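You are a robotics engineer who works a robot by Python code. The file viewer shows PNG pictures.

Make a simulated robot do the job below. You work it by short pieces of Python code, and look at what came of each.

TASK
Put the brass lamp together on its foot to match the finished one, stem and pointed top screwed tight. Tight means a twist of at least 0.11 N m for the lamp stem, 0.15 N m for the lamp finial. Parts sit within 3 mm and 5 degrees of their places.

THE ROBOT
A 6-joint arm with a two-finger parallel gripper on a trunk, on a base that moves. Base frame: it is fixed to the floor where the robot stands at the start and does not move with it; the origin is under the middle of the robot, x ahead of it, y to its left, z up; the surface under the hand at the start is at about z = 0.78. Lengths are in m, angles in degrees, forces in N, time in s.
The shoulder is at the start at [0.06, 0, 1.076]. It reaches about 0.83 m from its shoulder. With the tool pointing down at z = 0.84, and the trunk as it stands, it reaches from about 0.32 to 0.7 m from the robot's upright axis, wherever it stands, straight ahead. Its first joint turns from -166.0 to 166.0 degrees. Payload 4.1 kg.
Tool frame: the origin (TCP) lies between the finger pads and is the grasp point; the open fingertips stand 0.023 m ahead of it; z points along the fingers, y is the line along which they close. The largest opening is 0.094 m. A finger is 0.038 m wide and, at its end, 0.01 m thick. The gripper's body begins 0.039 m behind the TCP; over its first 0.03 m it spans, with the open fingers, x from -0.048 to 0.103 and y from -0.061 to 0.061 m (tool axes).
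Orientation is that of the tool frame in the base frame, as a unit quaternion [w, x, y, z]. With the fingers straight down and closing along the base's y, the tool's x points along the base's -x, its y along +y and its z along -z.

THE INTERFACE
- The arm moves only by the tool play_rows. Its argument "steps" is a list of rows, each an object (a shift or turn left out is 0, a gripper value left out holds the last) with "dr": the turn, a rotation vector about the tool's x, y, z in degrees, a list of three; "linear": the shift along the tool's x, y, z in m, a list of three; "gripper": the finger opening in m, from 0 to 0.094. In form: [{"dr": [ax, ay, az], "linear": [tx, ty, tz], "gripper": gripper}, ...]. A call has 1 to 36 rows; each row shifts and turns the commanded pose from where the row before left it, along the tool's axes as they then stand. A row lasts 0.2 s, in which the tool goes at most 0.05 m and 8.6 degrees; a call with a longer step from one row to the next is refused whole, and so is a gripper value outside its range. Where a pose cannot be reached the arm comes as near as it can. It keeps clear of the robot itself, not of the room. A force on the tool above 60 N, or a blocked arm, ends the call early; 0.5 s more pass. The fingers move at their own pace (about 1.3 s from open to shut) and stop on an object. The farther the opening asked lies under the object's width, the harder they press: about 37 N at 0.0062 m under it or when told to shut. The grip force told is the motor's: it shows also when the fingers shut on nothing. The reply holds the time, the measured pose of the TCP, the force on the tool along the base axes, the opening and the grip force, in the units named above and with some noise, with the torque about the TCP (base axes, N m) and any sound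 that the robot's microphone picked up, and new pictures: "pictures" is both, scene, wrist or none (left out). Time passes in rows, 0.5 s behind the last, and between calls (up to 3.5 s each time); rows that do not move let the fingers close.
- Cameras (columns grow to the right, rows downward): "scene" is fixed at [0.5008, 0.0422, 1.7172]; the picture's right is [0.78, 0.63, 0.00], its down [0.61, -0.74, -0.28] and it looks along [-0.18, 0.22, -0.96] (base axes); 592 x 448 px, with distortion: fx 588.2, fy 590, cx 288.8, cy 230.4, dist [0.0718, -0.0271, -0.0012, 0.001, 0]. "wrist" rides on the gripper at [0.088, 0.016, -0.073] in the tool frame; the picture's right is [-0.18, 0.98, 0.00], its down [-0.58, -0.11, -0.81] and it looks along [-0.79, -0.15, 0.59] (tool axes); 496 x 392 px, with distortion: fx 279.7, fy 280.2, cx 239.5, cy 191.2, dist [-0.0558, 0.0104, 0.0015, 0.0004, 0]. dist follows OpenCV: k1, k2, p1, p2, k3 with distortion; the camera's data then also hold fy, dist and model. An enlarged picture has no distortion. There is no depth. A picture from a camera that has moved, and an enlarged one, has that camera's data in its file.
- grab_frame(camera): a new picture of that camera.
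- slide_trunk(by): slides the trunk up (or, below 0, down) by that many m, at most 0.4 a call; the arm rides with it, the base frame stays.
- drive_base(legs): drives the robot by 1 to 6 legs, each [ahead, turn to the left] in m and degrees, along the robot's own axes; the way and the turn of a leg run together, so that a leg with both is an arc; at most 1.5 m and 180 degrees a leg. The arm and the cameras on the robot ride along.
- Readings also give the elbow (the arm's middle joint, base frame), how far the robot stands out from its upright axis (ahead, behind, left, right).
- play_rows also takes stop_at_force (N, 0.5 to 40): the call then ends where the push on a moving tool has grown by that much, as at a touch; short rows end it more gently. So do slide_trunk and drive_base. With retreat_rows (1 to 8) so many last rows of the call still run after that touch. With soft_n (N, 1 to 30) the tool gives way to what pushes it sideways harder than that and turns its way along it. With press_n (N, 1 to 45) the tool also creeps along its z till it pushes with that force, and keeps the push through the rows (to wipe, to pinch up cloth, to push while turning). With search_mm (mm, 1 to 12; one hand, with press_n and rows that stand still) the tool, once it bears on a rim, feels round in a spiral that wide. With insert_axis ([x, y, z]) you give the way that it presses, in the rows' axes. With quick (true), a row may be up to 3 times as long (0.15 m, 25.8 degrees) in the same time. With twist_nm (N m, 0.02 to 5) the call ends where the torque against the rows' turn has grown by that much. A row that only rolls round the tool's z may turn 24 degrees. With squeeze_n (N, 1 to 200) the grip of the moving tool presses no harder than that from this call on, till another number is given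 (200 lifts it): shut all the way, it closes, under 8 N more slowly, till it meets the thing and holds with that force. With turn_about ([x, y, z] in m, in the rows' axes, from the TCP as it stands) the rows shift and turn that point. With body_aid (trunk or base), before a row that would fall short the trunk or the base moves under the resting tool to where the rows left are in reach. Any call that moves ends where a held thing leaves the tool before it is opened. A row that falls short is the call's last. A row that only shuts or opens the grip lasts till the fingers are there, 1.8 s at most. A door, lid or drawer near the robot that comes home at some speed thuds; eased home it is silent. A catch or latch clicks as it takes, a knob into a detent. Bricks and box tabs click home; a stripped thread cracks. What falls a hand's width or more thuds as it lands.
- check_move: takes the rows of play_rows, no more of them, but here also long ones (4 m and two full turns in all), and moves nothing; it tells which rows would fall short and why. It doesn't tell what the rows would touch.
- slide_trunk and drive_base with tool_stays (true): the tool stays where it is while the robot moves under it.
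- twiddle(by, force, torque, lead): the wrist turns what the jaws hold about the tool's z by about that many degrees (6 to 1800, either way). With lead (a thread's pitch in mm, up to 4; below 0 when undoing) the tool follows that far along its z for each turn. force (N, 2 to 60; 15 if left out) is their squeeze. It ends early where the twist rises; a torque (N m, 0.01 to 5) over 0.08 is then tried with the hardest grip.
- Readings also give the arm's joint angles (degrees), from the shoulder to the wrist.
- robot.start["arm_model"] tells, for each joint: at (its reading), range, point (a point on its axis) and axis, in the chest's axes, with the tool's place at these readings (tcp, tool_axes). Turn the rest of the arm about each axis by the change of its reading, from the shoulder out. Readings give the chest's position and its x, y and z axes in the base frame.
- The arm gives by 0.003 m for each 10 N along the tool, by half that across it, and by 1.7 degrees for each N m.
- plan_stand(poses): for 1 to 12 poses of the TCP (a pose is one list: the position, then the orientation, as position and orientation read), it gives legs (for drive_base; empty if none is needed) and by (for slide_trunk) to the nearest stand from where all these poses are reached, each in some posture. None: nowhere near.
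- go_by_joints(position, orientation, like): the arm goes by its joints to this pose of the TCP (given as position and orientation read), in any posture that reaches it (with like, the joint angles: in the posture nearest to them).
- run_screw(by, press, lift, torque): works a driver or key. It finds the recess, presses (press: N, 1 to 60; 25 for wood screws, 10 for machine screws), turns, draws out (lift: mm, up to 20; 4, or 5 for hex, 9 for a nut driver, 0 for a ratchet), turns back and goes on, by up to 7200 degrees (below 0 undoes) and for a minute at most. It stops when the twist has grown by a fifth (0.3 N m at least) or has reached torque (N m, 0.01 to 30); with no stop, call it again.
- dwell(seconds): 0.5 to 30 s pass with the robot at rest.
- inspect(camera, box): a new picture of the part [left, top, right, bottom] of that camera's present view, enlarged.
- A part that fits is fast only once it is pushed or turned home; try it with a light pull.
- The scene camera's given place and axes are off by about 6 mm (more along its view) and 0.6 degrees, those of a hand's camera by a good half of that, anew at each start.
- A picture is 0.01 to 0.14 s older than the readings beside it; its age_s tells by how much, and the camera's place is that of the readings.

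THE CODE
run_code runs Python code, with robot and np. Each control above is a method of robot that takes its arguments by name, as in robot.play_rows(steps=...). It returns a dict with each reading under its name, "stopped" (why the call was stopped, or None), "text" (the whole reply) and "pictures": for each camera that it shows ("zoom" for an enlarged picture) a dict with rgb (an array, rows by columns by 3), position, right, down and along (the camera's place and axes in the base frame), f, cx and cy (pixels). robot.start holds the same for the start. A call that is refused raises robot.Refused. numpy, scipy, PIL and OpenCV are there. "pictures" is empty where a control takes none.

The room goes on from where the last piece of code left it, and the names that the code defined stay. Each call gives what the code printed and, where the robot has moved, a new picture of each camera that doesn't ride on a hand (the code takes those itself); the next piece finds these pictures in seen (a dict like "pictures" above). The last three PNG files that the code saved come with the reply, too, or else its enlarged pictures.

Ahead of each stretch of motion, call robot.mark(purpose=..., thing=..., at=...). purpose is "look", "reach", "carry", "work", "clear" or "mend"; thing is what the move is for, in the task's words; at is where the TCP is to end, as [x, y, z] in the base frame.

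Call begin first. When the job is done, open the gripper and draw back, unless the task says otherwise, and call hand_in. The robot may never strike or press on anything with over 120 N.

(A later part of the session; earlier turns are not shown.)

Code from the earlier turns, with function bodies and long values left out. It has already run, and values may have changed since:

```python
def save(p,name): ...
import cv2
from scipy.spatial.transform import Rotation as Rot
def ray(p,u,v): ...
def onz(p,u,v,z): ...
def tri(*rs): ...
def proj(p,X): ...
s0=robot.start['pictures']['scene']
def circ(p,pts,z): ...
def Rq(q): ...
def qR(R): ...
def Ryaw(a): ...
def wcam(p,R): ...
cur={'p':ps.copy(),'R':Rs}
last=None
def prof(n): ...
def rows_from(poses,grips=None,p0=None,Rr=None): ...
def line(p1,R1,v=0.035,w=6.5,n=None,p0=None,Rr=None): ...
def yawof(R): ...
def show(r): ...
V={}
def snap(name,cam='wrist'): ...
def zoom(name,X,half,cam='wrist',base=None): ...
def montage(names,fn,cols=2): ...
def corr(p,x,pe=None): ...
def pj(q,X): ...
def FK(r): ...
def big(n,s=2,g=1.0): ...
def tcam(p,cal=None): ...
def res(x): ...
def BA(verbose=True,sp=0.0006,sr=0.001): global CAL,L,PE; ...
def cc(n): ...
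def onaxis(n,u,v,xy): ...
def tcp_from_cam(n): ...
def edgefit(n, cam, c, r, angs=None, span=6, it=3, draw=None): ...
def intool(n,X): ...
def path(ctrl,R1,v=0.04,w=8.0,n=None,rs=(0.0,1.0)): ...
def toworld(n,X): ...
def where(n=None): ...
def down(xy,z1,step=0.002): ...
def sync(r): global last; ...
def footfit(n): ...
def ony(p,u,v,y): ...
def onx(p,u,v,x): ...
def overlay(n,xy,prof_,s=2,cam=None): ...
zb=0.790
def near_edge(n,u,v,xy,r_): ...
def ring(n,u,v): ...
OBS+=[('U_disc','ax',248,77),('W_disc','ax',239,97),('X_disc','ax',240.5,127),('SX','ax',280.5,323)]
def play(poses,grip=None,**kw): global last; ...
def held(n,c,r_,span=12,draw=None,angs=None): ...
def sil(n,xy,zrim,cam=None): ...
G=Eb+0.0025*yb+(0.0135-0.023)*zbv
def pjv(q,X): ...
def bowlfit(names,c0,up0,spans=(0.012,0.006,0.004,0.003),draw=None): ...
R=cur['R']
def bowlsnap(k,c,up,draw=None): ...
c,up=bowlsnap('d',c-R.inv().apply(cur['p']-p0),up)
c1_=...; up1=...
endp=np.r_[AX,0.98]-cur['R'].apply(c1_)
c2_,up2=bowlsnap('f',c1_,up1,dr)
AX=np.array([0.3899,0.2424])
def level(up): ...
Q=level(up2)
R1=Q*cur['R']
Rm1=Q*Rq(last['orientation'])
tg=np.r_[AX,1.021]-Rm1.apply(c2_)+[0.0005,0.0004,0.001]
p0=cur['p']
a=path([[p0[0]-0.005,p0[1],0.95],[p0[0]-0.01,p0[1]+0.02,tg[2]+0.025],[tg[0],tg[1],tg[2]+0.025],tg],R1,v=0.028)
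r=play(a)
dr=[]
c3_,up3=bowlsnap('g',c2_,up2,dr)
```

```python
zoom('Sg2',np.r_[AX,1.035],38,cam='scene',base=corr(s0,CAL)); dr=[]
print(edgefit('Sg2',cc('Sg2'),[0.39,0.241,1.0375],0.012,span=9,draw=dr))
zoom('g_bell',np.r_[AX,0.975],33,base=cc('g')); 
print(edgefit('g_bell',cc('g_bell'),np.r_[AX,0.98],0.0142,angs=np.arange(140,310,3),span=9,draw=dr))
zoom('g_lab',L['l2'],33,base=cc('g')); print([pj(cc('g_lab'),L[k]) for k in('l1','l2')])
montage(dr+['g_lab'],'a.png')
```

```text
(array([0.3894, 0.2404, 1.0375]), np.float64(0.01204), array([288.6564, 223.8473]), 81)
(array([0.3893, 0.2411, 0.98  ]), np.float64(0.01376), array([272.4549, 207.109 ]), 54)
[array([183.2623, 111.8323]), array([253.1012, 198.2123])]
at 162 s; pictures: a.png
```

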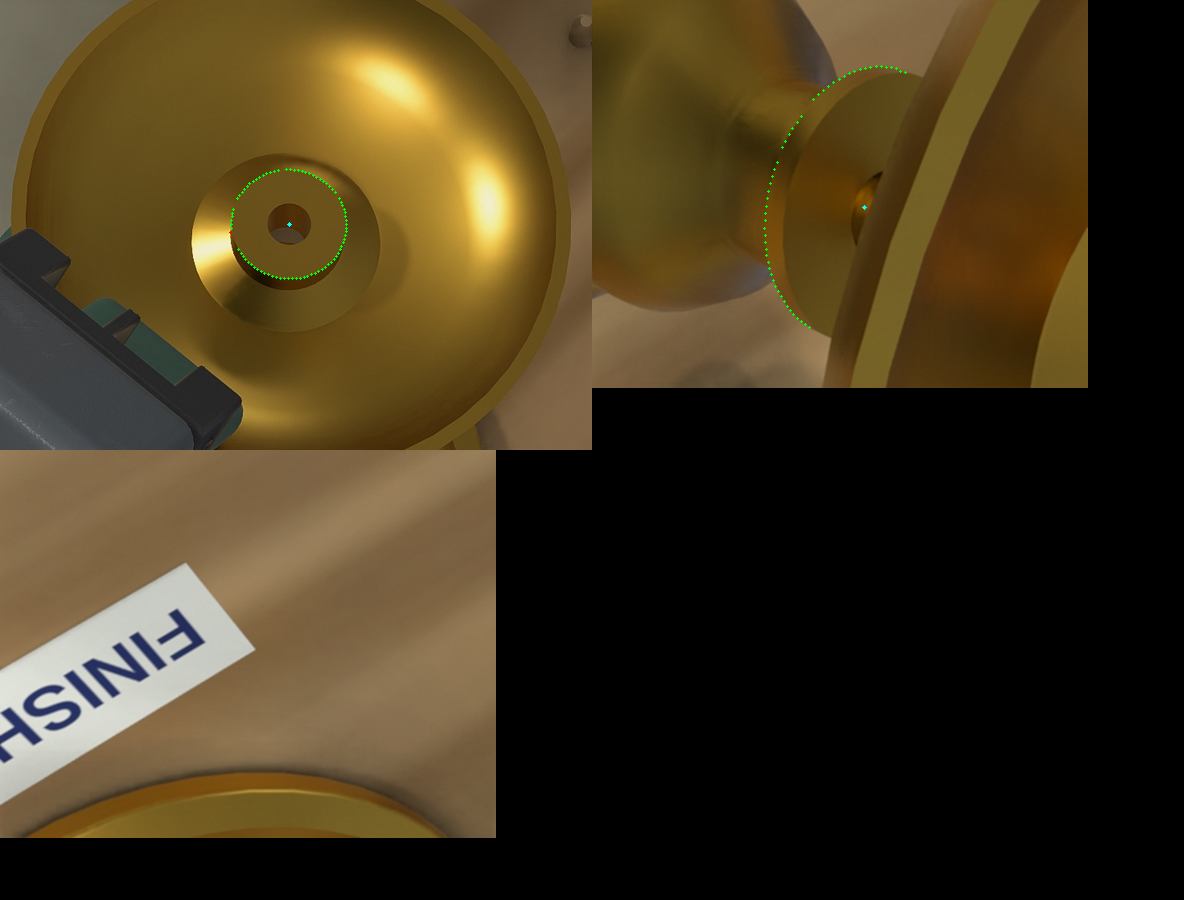

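```python
t1=cur['p']+[0.0003,0.0017,-0.004]
r=play(path([t1,t1-[0,0,0.0045]],cur['R'],n=3))
c4_,up4=bowlsnap('h',c3_,up3); m=where(); zc=(m+Rq(last['orientation']).apply(c4_)); print(zc)
zoom('Sh',np.r_[AX,1.03],38,cam='scene',base=corr(s0,CAL)); dr=[]
print(edgefit('Sh',cc('Sh'),[0.39,0.242,zc[2]+0.016],0.012,span=9,draw=dr)); montage(dr,'a.png',1)
```

```text
t 162.8 pos [0.39, 0.1801, 1.0428] yaw -0.1 z [-0.0091  0.667  -0.745 ] F [-0.6, 0.1, -3.1] T [-0.21, 0.01, 0.01] w 0.0066 g 37.4 j [-10.6, 6.3, 0.0, 127.6, 55.0, 53.2, -26.2] stop None
cam [0.3912 0.1796 1.0438] fk [0.3915 0.1798 1.0436] read [0.39   0.1801 1.0428] mean [0.3909 0.1798 1.0434] cmd [0.3915 0.1817 1.0439]
(array([0.0007, 0.0269, 0.0643]), array([ 0.0159,  0.6625, -0.7489]), 492, 0.3399451152391039) up world [-0.0026 -0.0059  1.    ] [0.3901 0.2424 1.0137]
cam [0.3912 0.1796 1.0438] fk [0.3915 0.1798 1.0436] read [0.39   0.1801 1.0428] mean [0.3909 0.1798 1.0434] cmd [0.3915 0.1817 1.0439]
[0.3899 0.2428 1.0135]
(array([0.3895, 0.2418, 1.0295]), np.float64(0.01204), array([297.0366, 225.5398]), 81)
at 163 s; pictures: scene, a.png
```

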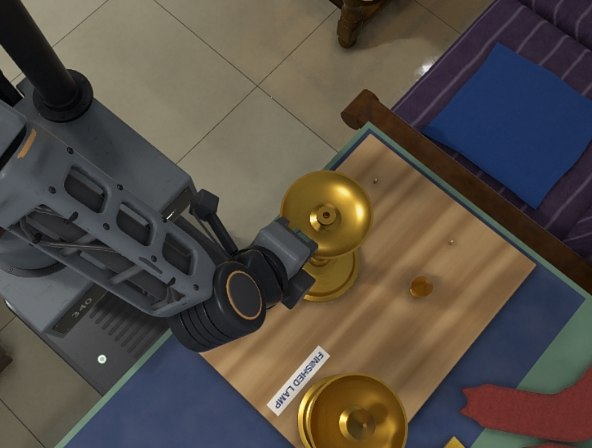

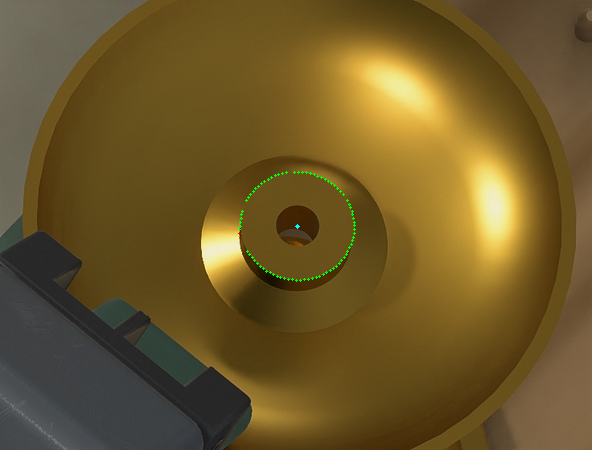

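```python
r=play(down(cur['p'][:2]+[0.0,0.0002],cur['p'][2]-0.037,0.0025),stop_at_force=4)
dr=[]; c5_,up5=bowlsnap('i',c4_,up4,dr); m=where(); print(m+Rq(last['orientation']).apply(c5_))
montage(['i']+dr,'a.png')
```

```text
t 163.9 pos [0.3905, 0.1799, 1.0386] yaw -0.1 z [-0.0091  0.667  -0.745 ] F [0.4, -0.3, -3.6] T [-0.22, -0.01, -0.03] w 0.0066 g 36.7 j [-10.6, 6.7, 0.0, 127.8, 55.3, 52.9, -26.8] stop stopped in row 3: the force on the tool changed by as much as was asked; the commanded pose now lies on the row's line, as far along as the tool got
cam [0.3899 0.1806 1.0398] fk [0.3915 0.1798 1.0402] read [0.3905 0.1799 1.0386] mean [0.3906 0.1801 1.0395] cmd [0.3915 0.1819 1.0394]
(array([0.0007, 0.0269, 0.0643]), array([ 0.0159,  0.6629, -0.7485]), 494, 0.32862843078679704) up world [-0.0025 -0.0054  1.    ] [0.3887 0.2435 1.0098]
cam [0.3899 0.1806 1.0398] fk [0.3915 0.1798 1.0402] read [0.3905 0.1799 1.0386] mean [0.3906 0.1801 1.0395] cmd [0.3915 0.1819 1.0394]
[0.3896 0.243  1.0096]
at 164 s; pictures: scene, a.png
```

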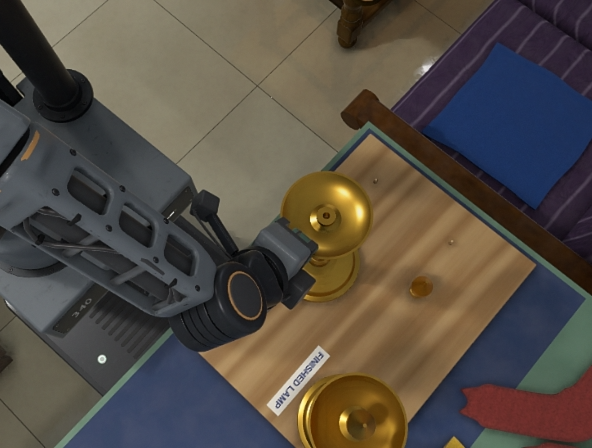

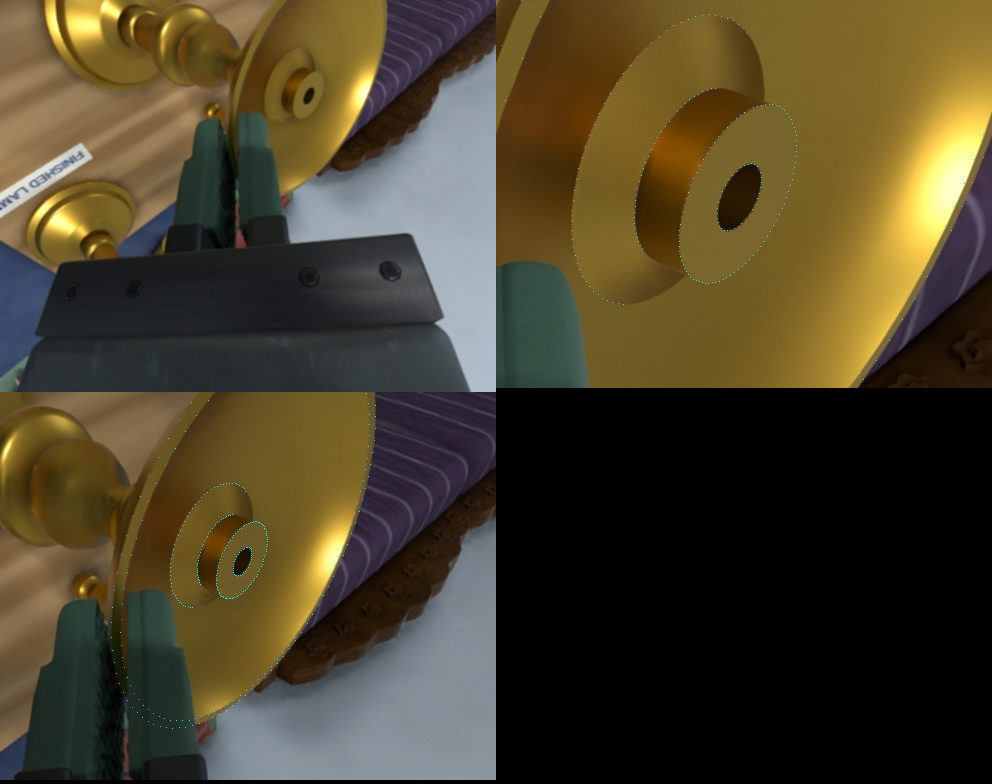

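```python
zoom('Si',np.r_[AX,1.02],10,cam='scene',base=corr(s0,CAL)); print(V['Si']['f'],V['Si']['rgb'].shape)
acc=np.mean([np.asarray(zoom('Si2',np.r_[AX,1.02],37,cam='scene',base=corr(s0,CAL))['rgb']).astype(float) for _ in range(6)],0)
e=edgefit('Si2',cc('Si2'),[0.39,0.242,1.0256],0.012,span=9); print(e,V['Si2']['f'])
u,v=np.round(e[2]).astype(int); crop=acc[v-35:v+45,u-40:u+40]
crop=cv2.resize((255*np.clip(crop/180,0,1)**0.8).astype(np.uint8),None,fx=10,fy=10,interpolation=cv2.INTER_CUBIC); c2=crop.copy()
for cen,r_,col in ((np.r_[e[0][:2],1.0096],0.0045,(0,255,255)),(np.r_[AX,1.0105],0.003,(255,0,0))):
    for t in np.linspace(0,2*np.pi,40):
        q=(pj(cc('Si2'),cen+r_*np.array([np.cos(t),np.sin(t),0]))-[u-40,v-35]+.5)*10
        cv2.circle(c2,(int(q[0]),int(q[1])),2,col,-1)
montage([crop,c2],'a.png'); save(V['Si'],'b.png')
```

```text
9303.7 (450, 592, 3)
(array([0.3894, 0.2425, 1.0256]), np.float64(0.01204), array([300.846 , 216.5476]), 80) 3594.1
at 164 s; pictures: a.png, b.png
```

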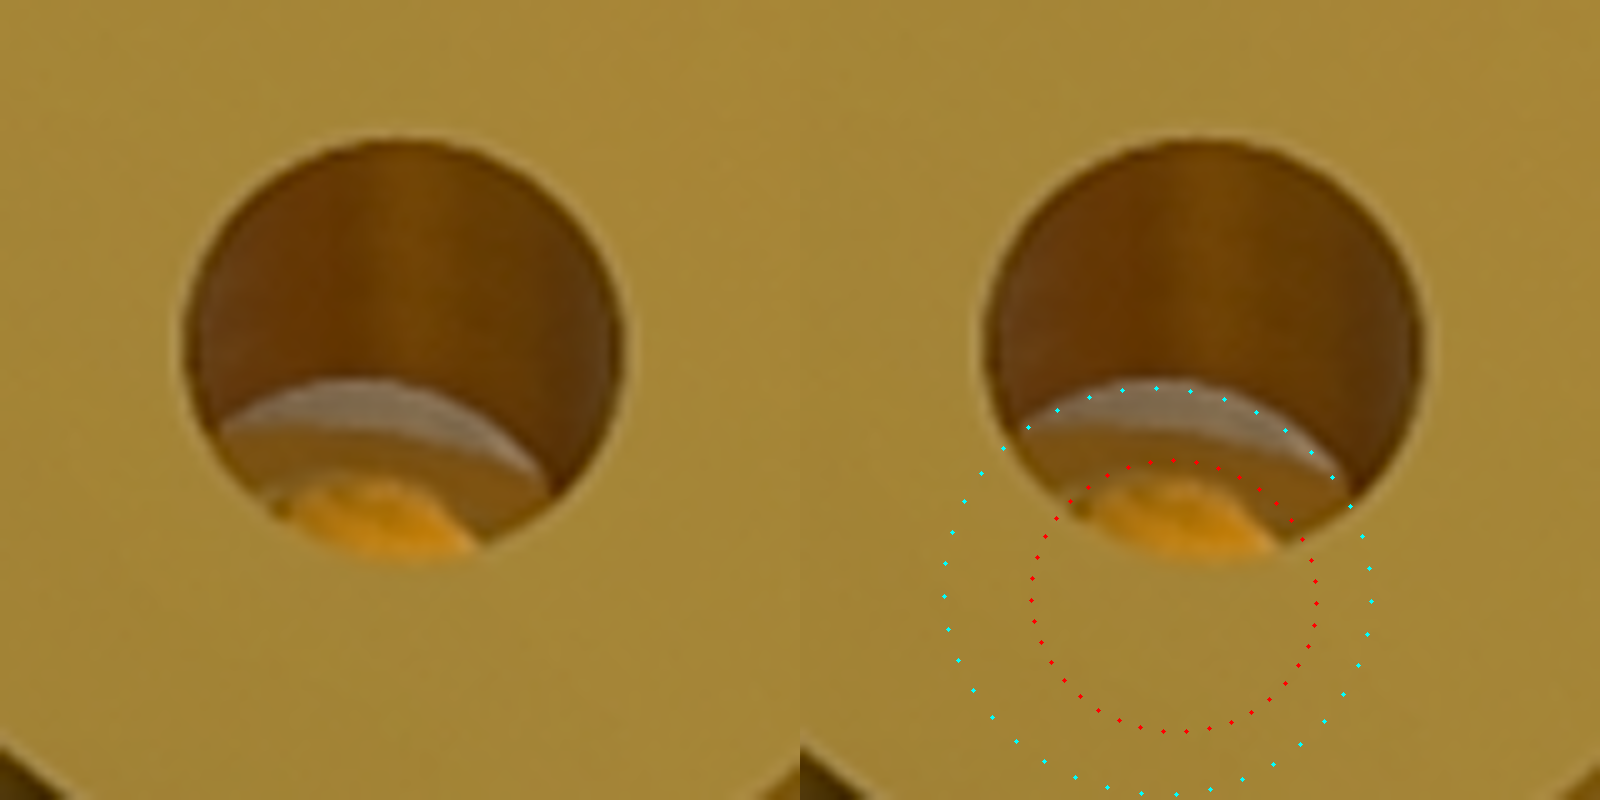

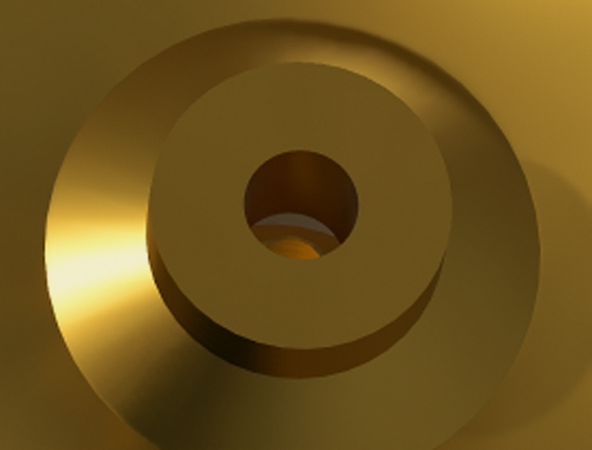

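```python
xy=cur['p'][:2]+[0.0007,-0.0005]; z=cur['p'][2]
a=[(np.r_[xy,z-d],cur['R']) for d in (0,0.0007,0.0017,0.003,0.005,0.0075,0.010,0.0125,0.015,0.018,0.021,0.024,0.0265,0.029,0.031,0.033)]
r=play(a,stop_at_force=5)
dr=[]; c5_,up5=bowlsnap('j',c4_,up4,dr); m=where(); print(m+Rq(last['orientation']).apply(c5_))
zoom('Sj',np.r_[AX,1.0],37,cam='scene',base=corr(s0,CAL))
montage(['j']+dr+['Sj'],'a.png')
```

```text
t 166.7 pos [0.3912, 0.1784, 1.0237] yaw -0.1 z [-0.0072  0.667  -0.745 ] F [1.1, -0.9, -3.3] T [-0.21, -0.02, -0.05] w 0.0065 g 36.9 j [-10.4, 8.6, 0.0, 128.7, 57.3, 51.4, -30.1] stop stopped in row 11: the force on the tool changed by as much as was asked; the commanded pose now lies on the row's line, as far along as the tool got
cam [0.3892 0.1792 1.0253] fk [0.3916 0.1789 1.0251] read [0.3912 0.1784 1.0237] mean [0.3906 0.1788 1.0247] cmd [0.3922 0.1814 1.0244]
(array([0.0009, 0.0274, 0.0641]), array([ 0.0127,  0.6556, -0.755 ]), 492, 0.31937695749153505) up world [-0.0012 -0.0151  0.9999] [0.3881 0.2423 0.9959]
cam [0.3892 0.1792 1.0253] fk [0.3916 0.1789 1.0251] read [0.3912 0.1784 1.0237] mean [0.3906 0.1788 1.0247] cmd [0.3922 0.1814 1.0244]
[0.3896 0.2419 0.9952]
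at 167 s; pictures: scene, a.png
```

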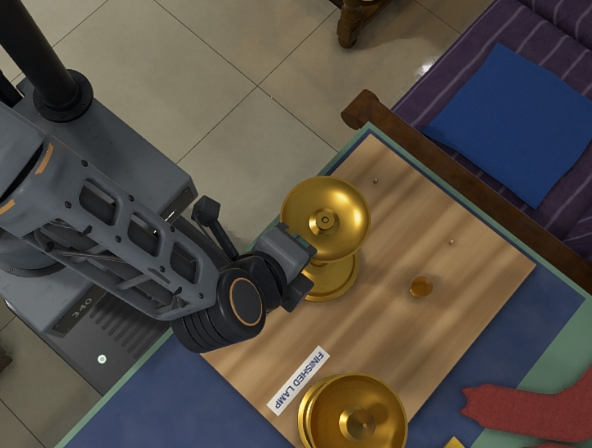

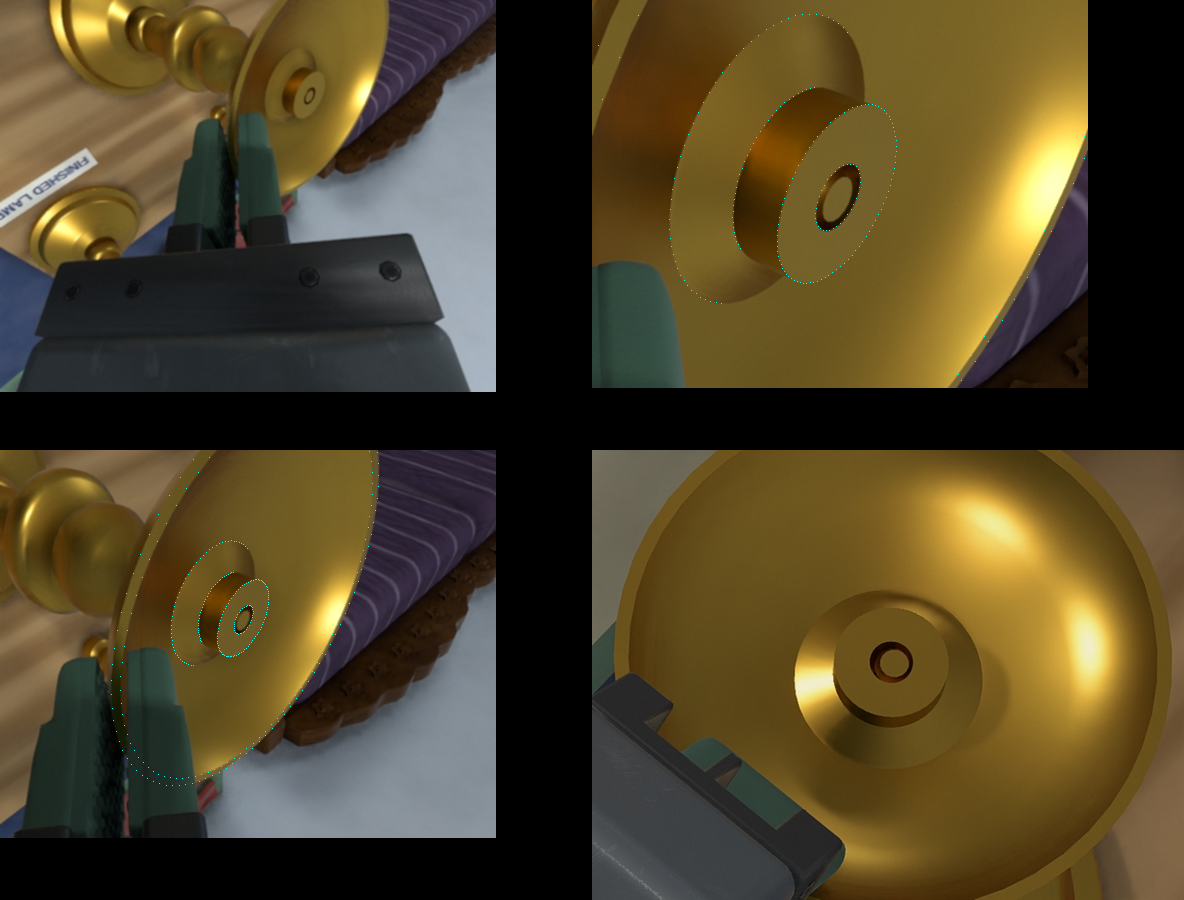

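```python
print(onz(cc('Sj'),302,212,1.0105),edgefit('Sj',cc('Sj'),[0.39,0.242,1.011],0.012,span=9)[0])
xy=cur['p'][:2]+[0.0009,0.0002]; z=cur['p'][2]
a=[(np.r_[xy,z-d],cur['R']) for d in (0,0.0007,0.0017,0.003,0.005,0.0075,0.010,0.012,0.014,0.016,0.018,0.0195)]
r=play(a,stop_at_force=6)
dr=[]; c5_,up5=bowlsnap('k',c5_,up5,dr); m=where(); print(m+Rq(last['orientation']).apply(c5_))
zoom('Sk',np.r_[AX,1.0],37,cam='scene',base=corr(s0,CAL))
montage(['k']+dr+['Sk'],'a.png')
```

```text
[0.3898 0.2419 1.0105] [0.3893 0.2414 1.011 ]
t 169.8 pos [0.3914, 0.1797, 1.0097] yaw -0.1 z [-0.009   0.6703 -0.742 ] F [1.3, -0.5, -2.4] T [-0.14, -0.02, 0.02] w 0.0062 g 36.5 j [-10.4, 10.8, 0.0, 129.1, 59.2, 50.1, -33.0] stop stopped in row 12: the force on the tool changed by as much as was asked; the commanded pose now lies on the row's line, as far along as the tool got
cam [0.3916 0.1796 1.0094] fk [0.3926 0.1792 1.0107] read [0.3914 0.1797 1.0097] mean [0.3919 0.1795 1.0099] cmd [0.3931 0.1816 1.0102]
(array([0.0009, 0.0278, 0.0639]), array([ 0.0077,  0.6495, -0.7603]), 433, 0.31679976297967344) up world [ 0.0056 -0.0277  0.9996] [0.3904 0.243  0.9805]
cam [0.3916 0.1796 1.0094] fk [0.3926 0.1792 1.0107] read [0.3914 0.1797 1.0097] mean [0.3919 0.1795 1.0099] cmd [0.3931 0.1816 1.0102]
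[0.3907 0.243  0.9811]
at 170 s; pictures: scene, a.png
```

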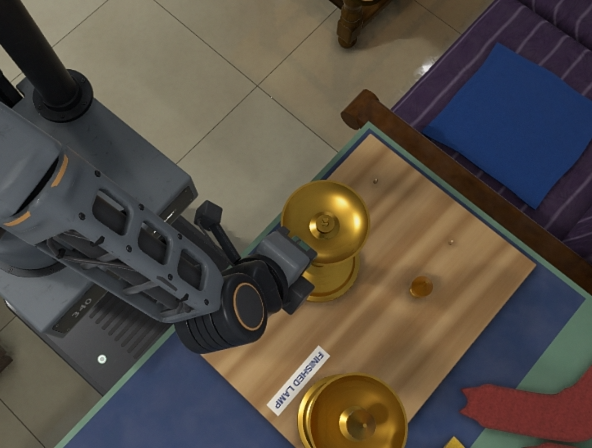

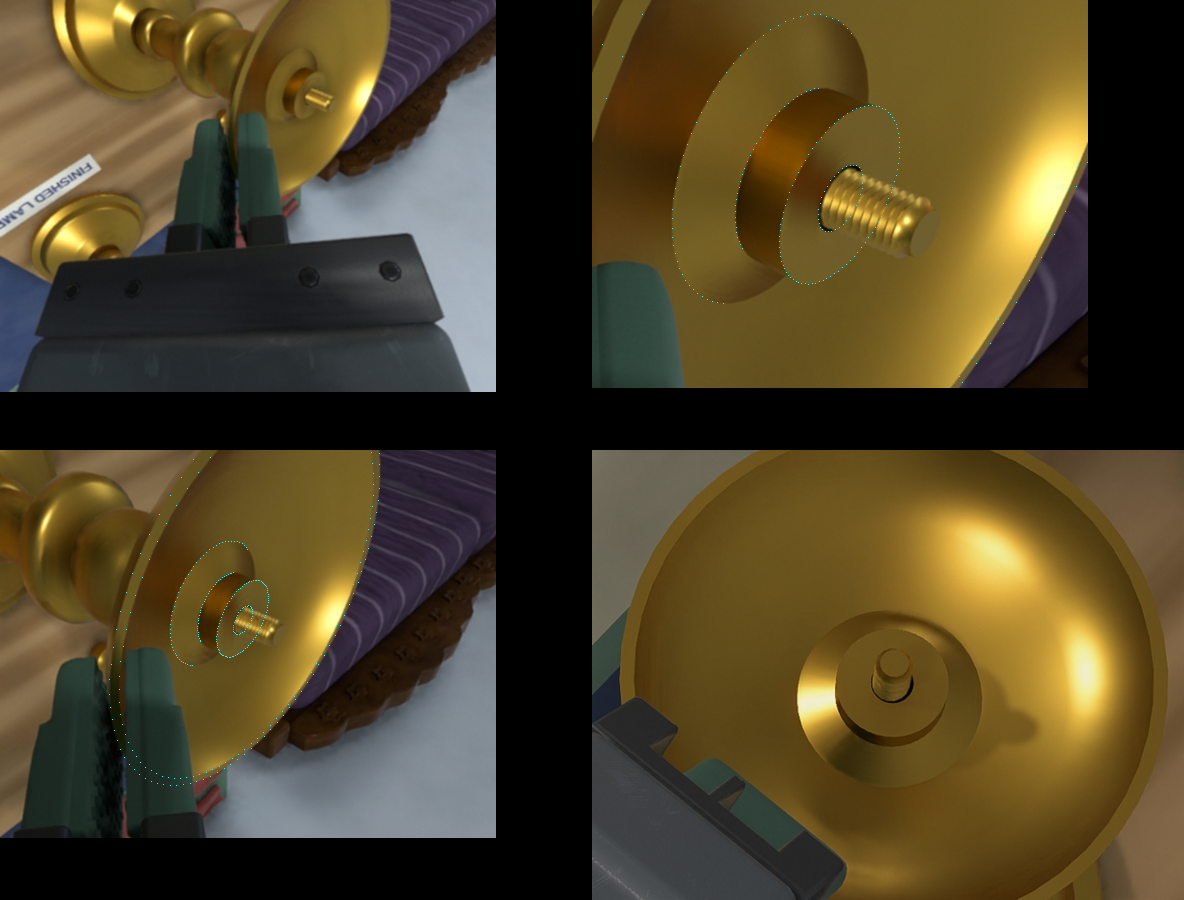

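```python
OBS+=[('c_fin','fin',431,254.5)]; BA(False); print(L['fin'])
print([np.round(np.array(onaxis('c_fin',u,v,L['fin']))-[zb,0],4).tolist() for u,v in((193,111),(127,213),(275,123),(335,141),(198,251),(245,272),(390,220))])
GP=np.array([[x,y,z] for x in(-0.019,0,0.019) for y in(-0.04,-0.025,0.025,0.04) for z in(0.023,0,-0.02)]+[[x,y,z] for x in(-0.048,0,0.028) for y in(-0.055,0,0.055) for z in(-0.039,-0.07,-0.11,-0.15,-0.19)]+[[x,y,z] for x in(0.075,0.105) for y in(-0.003,0.035) for z in(-0.056,-0.09)])
def clear(poses,lamps):
    out=[]
    for p,R in poses:
        X=p+R.apply(GP); o=[]
        for xy,top in lamps:
            rr=np.linalg.norm(X[:,:2]-xy,axis=1)
            o.append(min(np.hypot(np.maximum(rr-r_,0),np.maximum(np.maximum(X[:,2]-z1,z0-X[:,2]),0)).min() for r_,z0,z1 in((0.058,0.98,1.003),(0.017,0.8,top),(0.028,0.8,0.98),(0.068,0.79,0.83))))
        out.append(o)
    return np.array(out)
fx,fy=L['fin'][:2]; p0=cur['p']; back=-cur['R'].apply([0,0,1]); tgf=np.array([fx,fy,0.8365])
af=path([p0+back*0.055,[0.44,0.19,1.085],[fx,fy,1.05],[fx,fy,0.92],tgf],Ryaw(100),rs=(0.12,0.9),v=0.036,w=8.3)
print(len(af)); print(np.c_[np.array([p for p,_ in af]),clear(af,[(AX,1.011),(np.array([0.574,0.0745]),1.072)])])
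print(robot.check_move(steps=rows_from(af))['text'])
```

```text
[0.5429 0.3056 0.8647]
[[0.0151, 0.0129], [0.0144, -0.0126], [0.0324, 0.0155], [0.0453, 0.0155], [0.0336, -0.0152], [0.0452, -0.0159], [0.064, 0.0039]]
27
[[0.3932 0.1793 1.0128 0.0087 0.0796]
 [0.3934 0.1766 1.0161 0.0113 0.0795]
 [0.3937 0.1731 1.0205 0.0148 0.0787]
 [0.3945 0.1687 1.0267 0.0196 0.0768]
 [0.3962 0.1636 1.0354 0.0252 0.0751]
 [0.4002 0.1595 1.047  0.0319 0.0748]
 [0.4086 0.161  1.0605 0.039  0.0767]
 [0.4209 0.1715 1.0707 0.041  0.0785]
 [0.436  0.187  1.0757 0.0411 0.0729]
 [0.4531 0.2053 1.0762 0.0405 0.0775]
 [0.4713 0.2253 1.0733 0.0421 0.0904]
 [0.4904 0.2466 1.0679 0.0495 0.0946]
 [0.5095 0.268  1.0589 0.0546 0.0981]
 [0.5267 0.2873 1.043  0.058  0.1056]
 [0.5385 0.3006 1.019  0.063  0.0989]
 [0.5428 0.3055 0.9909 0.0504 0.0825]
 [0.5429 0.3056 0.9636 0.0475 0.0728]
 [0.5429 0.3056 0.9386 0.0484 0.0654]
 [0.5429 0.3056 0.9163 0.0495 0.064 ]
 [0.5429 0.3056 0.897  0.0503 0.0648]
 [0.5429 0.3056 0.8808 0.0502 0.0676]
 [0.5429 0.3056 0.8677 0.0497 0.0721]
 [0.5429 0.3056 0.8576 0.05   0.0768]
 [0.5429 0.3056 0.8499 0.0491 0.081 ]
 [0.5429 0.3056 0.8442 0.0489 0.0841]
 [0.5429 0.3056 0.84   0.0489 0.0865]
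 [0.5429 0.3056 0.8365 0.0489 0.087 ]]
every row is in reach
at 170 s; pictures: scene
```

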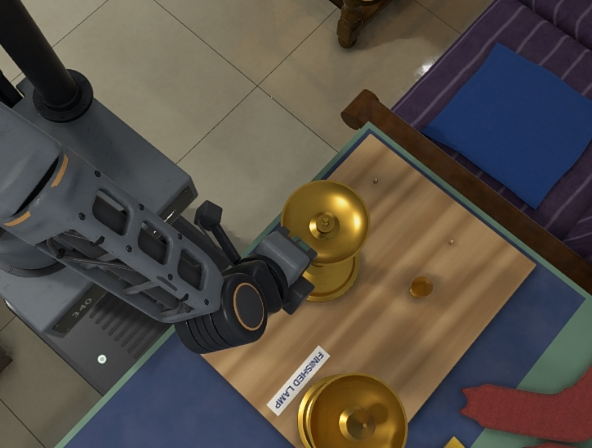

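```python
robot.mark(purpose='clear',thing='lamp bowl',at=cur['p'].tolist())
r=play([(cur['p'],cur['R'])],grip=0.018)
robot.mark(purpose='reach',thing='lamp finial',at=tgf.tolist())
tgf2=tgf+[0.0004,0.0008,0.001]
af=path([p0+back*0.055,[0.44,0.19,1.085],[tgf2[0],tgf2[1],1.05],[tgf2[0],tgf2[1],0.92],tgf2],Ryaw(100),rs=(0.12,0.9),v=0.036,w=8.3)
g=[None]*len(af); g[8]=0.05
r=play(af,grip=g)
m=where('l')
V['l_tip']=robot.inspect(camera='wrist',box=[196,195,279,261])['pictures']['zoom']
V['l_fin']=robot.inspect(camera='wrist',box=[125,75,353,255])['pictures']['zoom']
print(intool('l',L['fin']),pj(cc('l_tip'),L['fin']))
FP=[(0.013,0),(0.013,0.015),(0.016,0.033),(0.016,0.045),(0.002,0.0745)]
zoom('Sl',np.r_[AX,1.0],50,cam='scene',base=corr(s0,CAL))
montage(['l','l_tip',overlay('l_fin',L['fin'],[(a_,zb+b_) for a_,b_ in FP],1),'Sl'],'a.png')
```

```text
t 170.3 pos [0.3916, 0.1801, 1.0099] yaw -0.0 z [-0.0158  0.6656 -0.7461] F [0.2, -0.1, -0.1] T [0.0, 0.0, 0.01] w 0.0182 g 0.2 j [-10.6, 10.9, 0.0, 128.8, 58.5, 50.2, -32.1] stop None
t 176.1 pos [0.5423, 0.3065, 0.8361] yaw 100.1 z [ 0.0028  0.0002 -1.    ] F [-0.3, 0.0, 0.3] T [-0.01, -0.03, 0.0] w 0.0504 g 0.0 j [-32.4, 60.0, 0.0, 69.9, -0.1, 49.9, -67.7] stop None
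cam [0.5422 0.3037 0.836 ] fk [0.5429 0.3054 0.8363] read [0.5423 0.3065 0.8361] mean [0.5424 0.3052 0.8362] cmd [0.5433 0.3064 0.8375]
[-0.0017 -0.0011 -0.0286] [233.1807 340.3684]
at 176 s; pictures: scene, a.png
```

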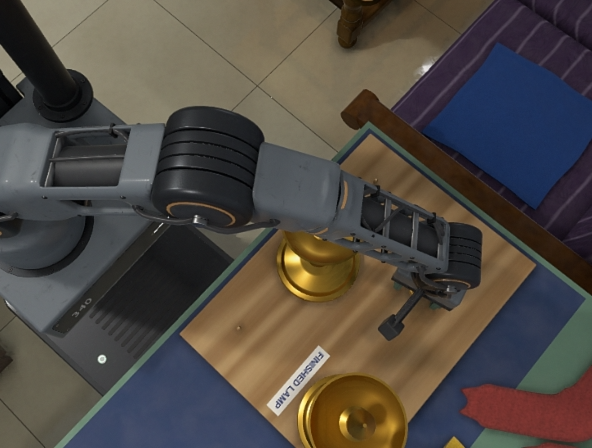

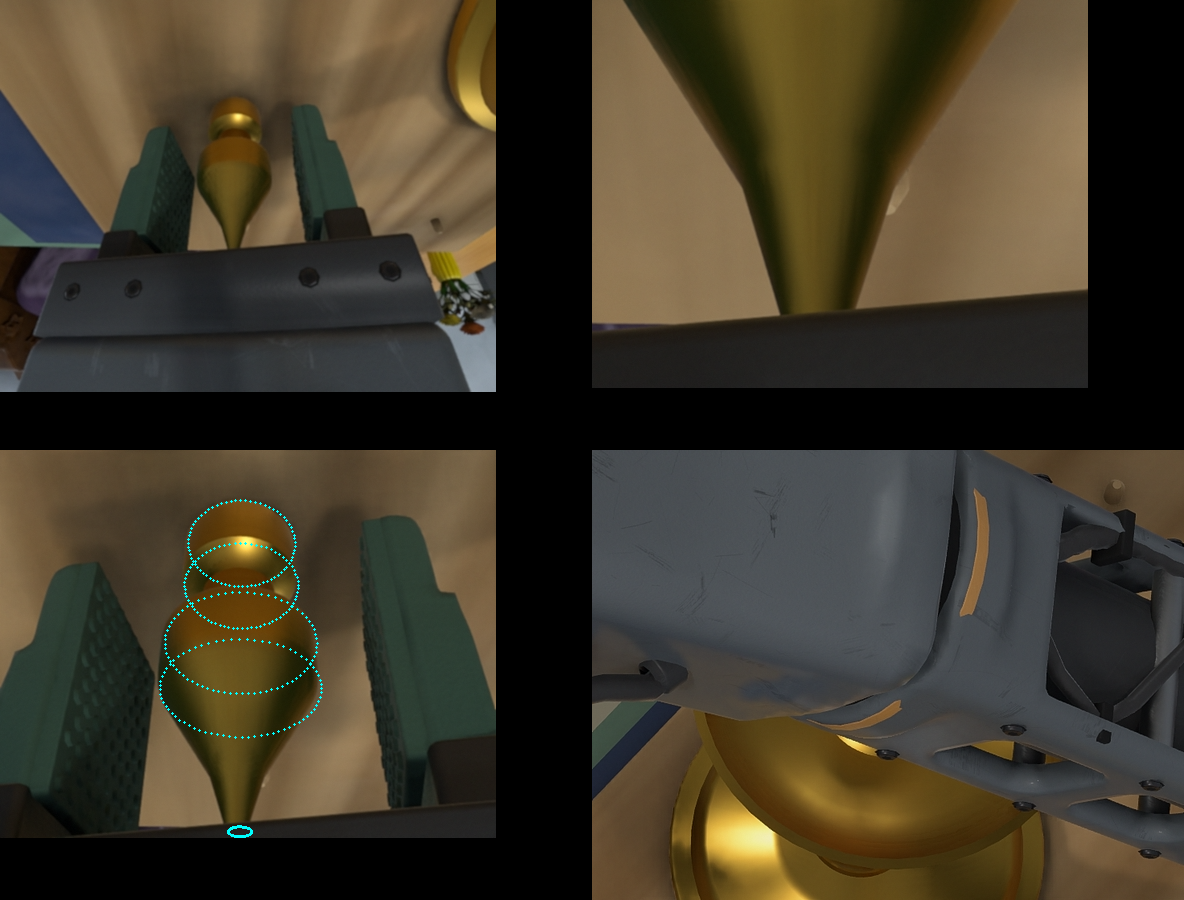

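```python
V['l_base']=robot.inspect(camera='wrist',box=[195,85,278,151])['pictures']['zoom']; dr=[]
print(edgefit('l_base',tcam(V['l_base']),[-0.001,-0.001,0.0462],0.013,angs=np.arange(-85,85,3),span=9,draw=dr))
print(edgefit('l_base',tcam(V['l_base']),[-0.001,-0.001,0.0332],0.013,angs=np.arange(-85,85,3),span=9,draw=dr))
for n,a0 in (('J_fin',195),('c_fin',235)):
    print(n,edgefit(n,cc(n),np.r_[L['fin'][:2],zb],0.013,angs=a0+np.arange(-80,80,3),span=4,draw=dr)[:2],edgefit(n,cc(n),np.r_[L['fin'][:2],zb+0.013],0.013,angs=a0+np.arange(-80,80,3),span=4)[:2])
montage(dr,'a.png')
print([onx(tcam(V['l_tip']),u,v,-0.001) for u,v in((225,312),(226,185))])
```

```text
(array([-0.0018, -0.0015,  0.0462]), np.float64(0.01302), array([238.5006, 198.053 ]), 54)
(array([-0.0017, -0.0015,  0.0332]), np.float64(0.01318), array([237.7215, 296.7825]), 55)
J_fin (array([0.5446, 0.3058, 0.79  ]), np.float64(0.0128)) (array([0.5444, 0.3058, 0.803 ]), np.float64(0.01312))
c_fin (array([0.5448, 0.3085, 0.79  ]), np.float64(0.01343)) (array([0.5367, 0.2967, 0.803 ]), np.float64(0.01257))
[array([-0.001 , -0.0015, -0.0271]), array([-0.001 , -0.0015, -0.0182])]
at 176 s; pictures: a.png
```

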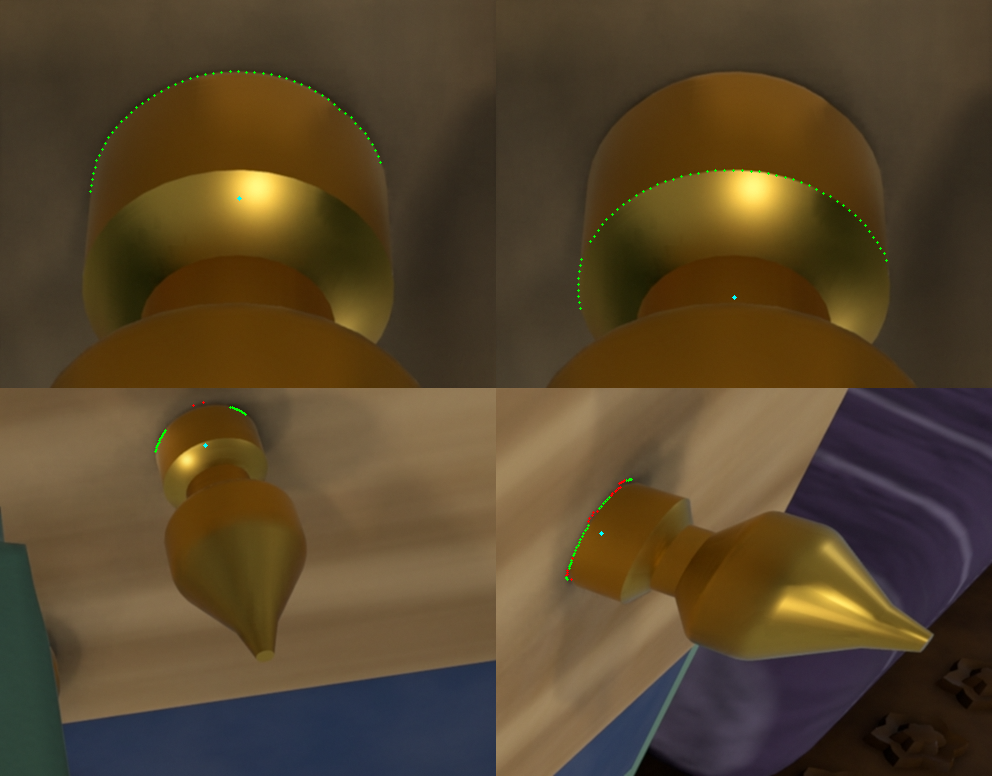

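```python
tg=cur['p']+cur['R'].apply([-0.0003,-0.0012,0])
r=play([(tg,cur['R'])]*2,grip=[None,0.0],squeeze_n=25)
def finfit(k,draw=None,z=0.0315):
    V[k]=robot.inspect(camera='wrist',box=[195,85,278,151])['pictures']['zoom']
    a=edgefit(k,tcam(V[k]),[0,0,z+0.013],0.0129,angs=np.arange(-85,85,3),span=12,draw=draw); b=edgefit(k,tcam(V[k]),[0,0,z],0.013,angs=np.arange(-85,85,3),span=12,draw=draw); print(a[:2],b[:2]); return a,b
dr=[]; fa,fb=finfit('m_base',dr); where('m')
if 0.028<r['width']<0.034:
    R1=Ryaw(185); AX=np.array([0.3900,0.2423]); p0=cur['p']
    tg=np.r_[AX,1.0105+0.0462+0.011]-R1.apply([fb[0][0],fb[0][1],0])+[0.0005,0.0006,0]
    a=path([[p0[0],p0[1],0.90],[p0[0],p0[1],1.0],[p0[0]-0.01,p0[1]-0.004,1.09],[tg[0],tg[1],1.10],tg],R1,rs=(0.25,0.97),v=0.036,w=8.3)
    print(len(a),clear(a,[(AX,1.011),(np.array([0.574,0.0745]),1.072)]).min(0)); print(robot.check_move(steps=rows_from(a))['text'])
    robot.mark(purpose='carry',thing='lamp finial',at=[tg[0],tg[1],1.048])
    r=play(a)
    where('n'); finfit('n_base',dr)
    V['n_hub']=robot.inspect(camera='wrist',box=[170,40,303,145])['pictures']['zoom']
    V['n_bowl']=robot.inspect(camera='wrist',box=[115,0,363,196])['pictures']['zoom']
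    o=bowlfit(['n_hub','n_bowl'],intool('n',np.r_[AX,0.98]),[0,0,-1],draw=dr); print(o,toworld('n',o[0]))
montage(['n']+dr[2:],'a.png')
```

```text
t 177.9 pos [0.5437, 0.3057, 0.8358] yaw 100.1 z [ 0.0028  0.0002 -1.    ] F [-0.5, 0.2, 0.6] T [0.0, 0.03, 0.0] w 0.0308 g 21.5 j [-32.3, 60.2, 0.0, 69.4, -0.1, 50.2, -67.7] stop None
(array([-0.0007, -0.    ,  0.0445]), np.float64(0.0129)) (array([-0.0004,  0.    ,  0.0315]), np.float64(0.01299))
cam [0.5429 0.3035 0.8347] fk [0.5445 0.3052 0.8369] read [0.5437 0.3057 0.8358] mean [0.5437 0.3048 0.8358] cmd [0.5444 0.3069 0.8375]
23 [0.0345 0.0689]
every row is in reach
t 183.0 pos [0.3911, 0.2418, 1.0667] yaw -175.2 z [ 0.0041 -0.0018 -1.    ] F [-0.4, 0.0, -2.8] T [0.03, -0.02, -0.01] w 0.0311 g 20.9 j [-36.3, 11.3, 0.0, 107.8, -0.2, 60.7, -148.4] stop None
cam [0.3898 0.2411 1.066 ] fk [0.3911 0.2417 1.0667] read [0.3911 0.2418 1.0667] mean [0.3907 0.2415 1.0665] cmd [0.3909 0.243  1.0677]
(array([-0.0007, -0.    ,  0.0445]), np.float64(0.01288)) (array([-0.0004,  0.    ,  0.0315]), np.float64(0.01298))
(array([ 0.0005, -0.0012,  0.0856]), array([ 0.0026, -0.0001, -1.    ]), 423, 0.2639048879612548) [0.3906 0.2423 0.9804]
at 183 s; pictures: scene, a.png
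```

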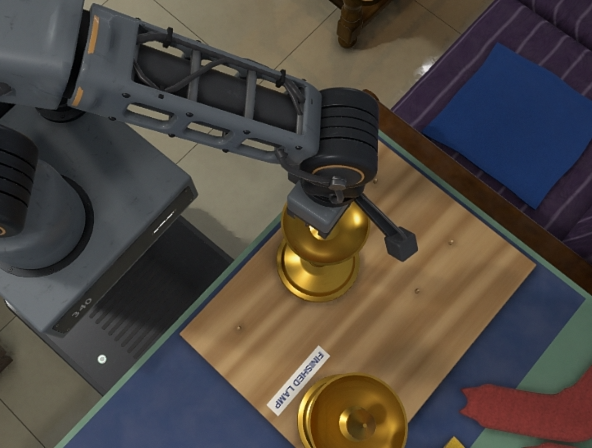

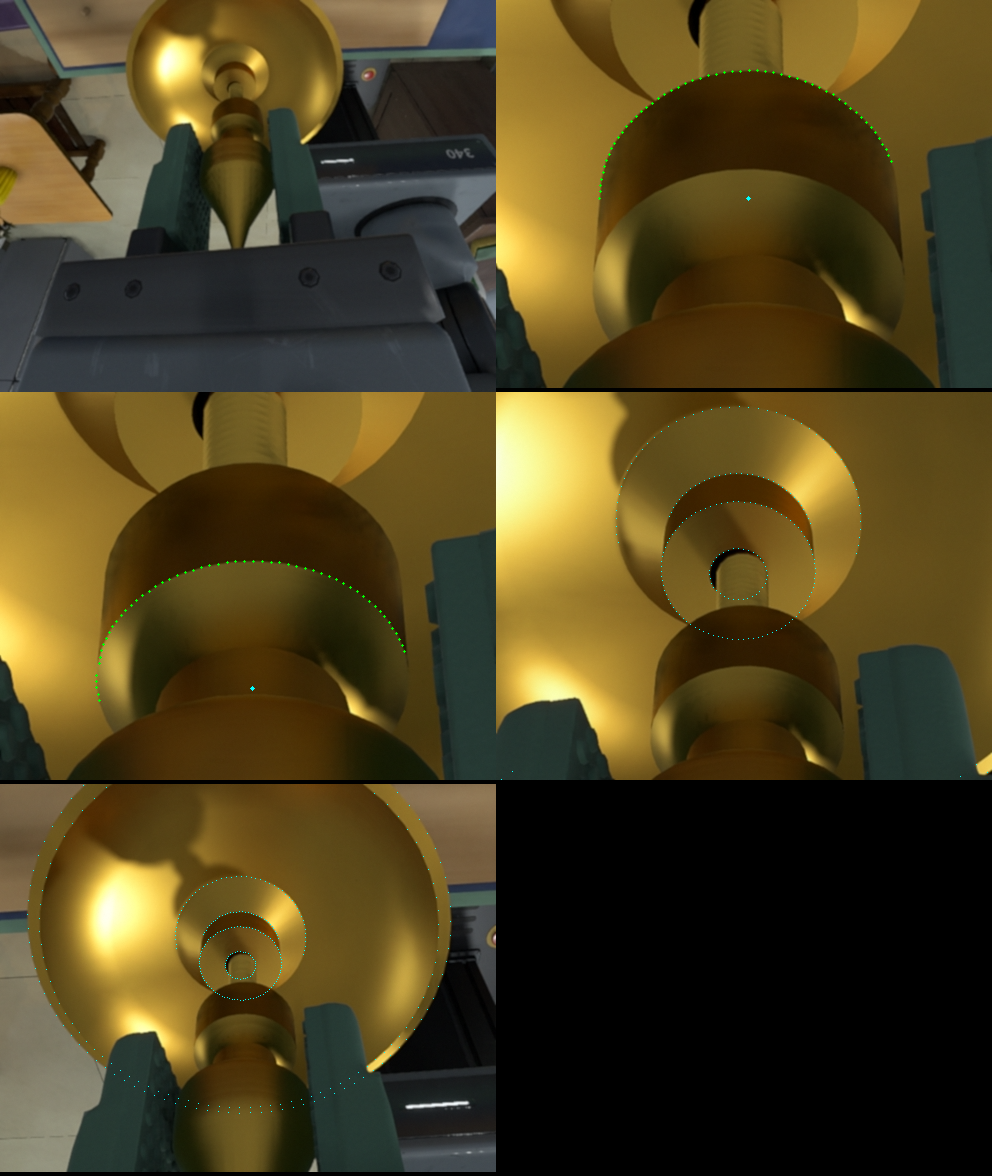

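```python
t1=cur['p']+cur['R'].apply([0.0004,-0.0006,0])
r=play(down(t1[:2],cur['p'][2]-0.025,0.002),stop_at_force=4)
def state(k,draw=None,z=0.0315):
    where(k); fa,fb=finfit(k+'_base',None,z)
    V[k+'_hub']=robot.inspect(camera='wrist',box=[170,50,303,155])['pictures']['zoom']
    V[k+'_bowl']=robot.inspect(camera='wrist',box=[105,0,373,212])['pictures']['zoom']
    o=bowlfit([k+'_hub',k+'_bowl'],intool(k,np.r_[AX,0.98]),[0,0,-1],draw=draw); print('hub top in tool',o[0]+0.016*o[1],'up',Rq(last['orientation']).apply(o[1]),o[2:],toworld(k,o[0])); return o
dr=[]; state('o',dr); montage(['o','o_base']+dr,'a.png')
```

```text
t 185.1 pos [0.389, 0.2426, 1.0563] yaw -175.3 z [ 0.0021 -0.0019 -1.    ] F [-0.2, 0.2, -0.9] T [0.0, 0.03, 0.01] w 0.0311 g 21.3 j [-36.4, 12.0, 0.0, 108.7, -0.2, 59.1, -148.2] stop stopped in row 8: the force on the tool changed by as much as was asked; the commanded pose now lies on the row's line, as far along as the tool got
cam [0.3889 0.2414 1.0559] fk [0.3905 0.2422 1.0568] read [0.389  0.2426 1.0563] mean [0.3895 0.242  1.0563] cmd [0.3913 0.2436 1.0565]
(array([-0.0004, -0.0001,  0.0445]), np.float64(0.0129)) (array([-0.0003,  0.    ,  0.0315]), np.float64(0.01302))
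hub top in tool [ 0.0015 -0.0005  0.0596] up [-0.002   0.0019  1.    ] (377, 0.457938760059211) [0.3907 0.2418 0.9803]
at 185 s; pictures: scene, a.png
```

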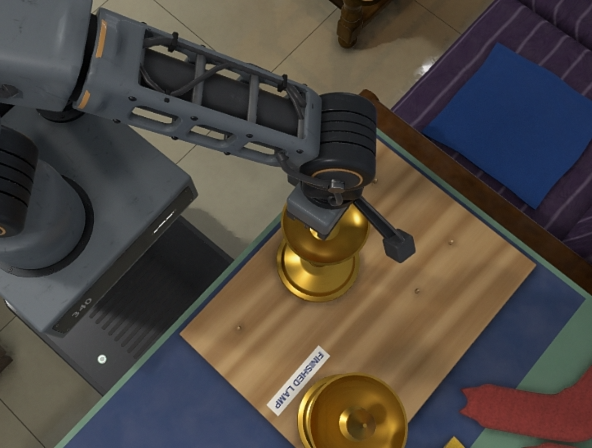

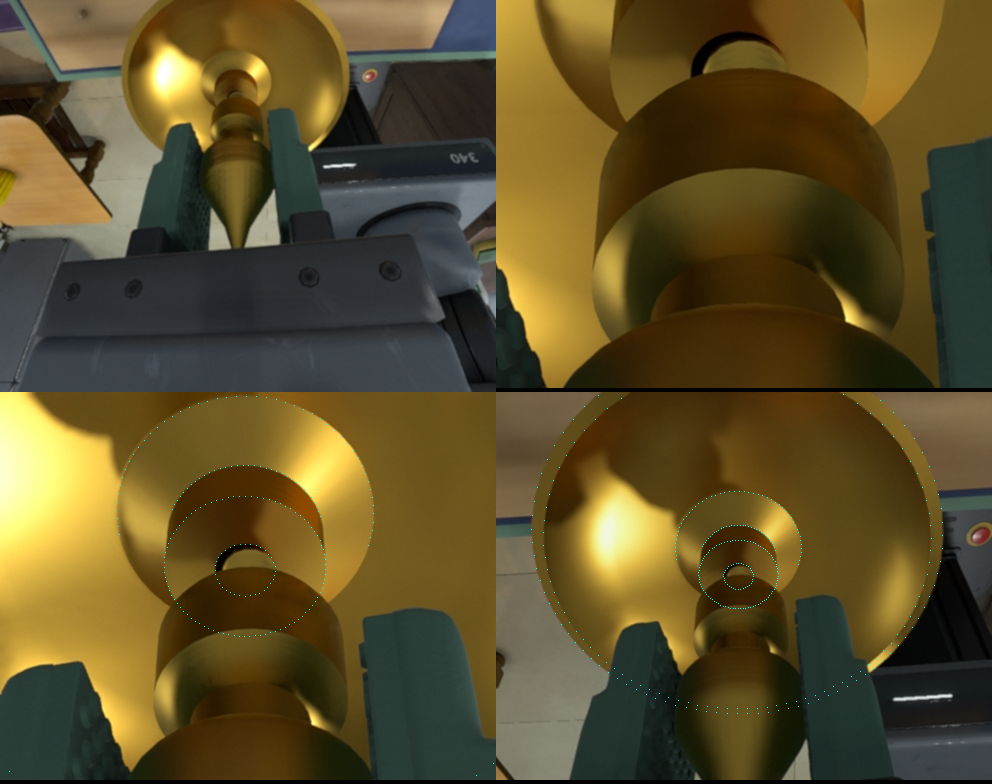

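```python
t1=cur['p']+cur['R'].apply([0.0016,0.0,0]); z=cur['p'][2]
a=[(np.r_[t1[:2],z-d],cur['R']) for d in (-0.0003,0.0003,0.001,0.002,0.0035,0.005,0.0065,0.008,0.0095,0.011,0.0125,0.014)]
r=play(a,stop_at_force=4)
dr=[]; state('p',dr); montage(['p','p_base']+dr,'a.png')
```

```text
t 187.7 pos [0.3914, 0.2427, 1.0474] yaw -175.2 z [ 0.0041 -0.0018 -1.    ] F [-1.4, 0.1, -2.3] T [0.03, 0.0, 0.02] w 0.0311 g 20.6 j [-36.3, 12.9, 0.0, 109.1, -0.2, 57.8, -148.4] stop stopped in row 11: the force on the tool changed by as much as was asked; the commanded pose now lies on the row's line, as far along as the tool got
cam [0.3916 0.2408 1.0465] fk [0.3921 0.2424 1.0482] read [0.3914 0.2427 1.0474] mean [0.3917 0.2419 1.0474] cmd [0.3929 0.2437 1.0478]
(array([-0.0006, -0.0001,  0.0445]), np.float64(0.01285)) (array([-0.0002,  0.    ,  0.0315]), np.float64(0.01294))
hub top in tool [-0.0005 -0.0007  0.0508] up [-0.0035  0.0024  1.    ] (373, 0.4721280619287674) [0.3914 0.2412 0.9797]
at 188 s; pictures: scene, a.png
```

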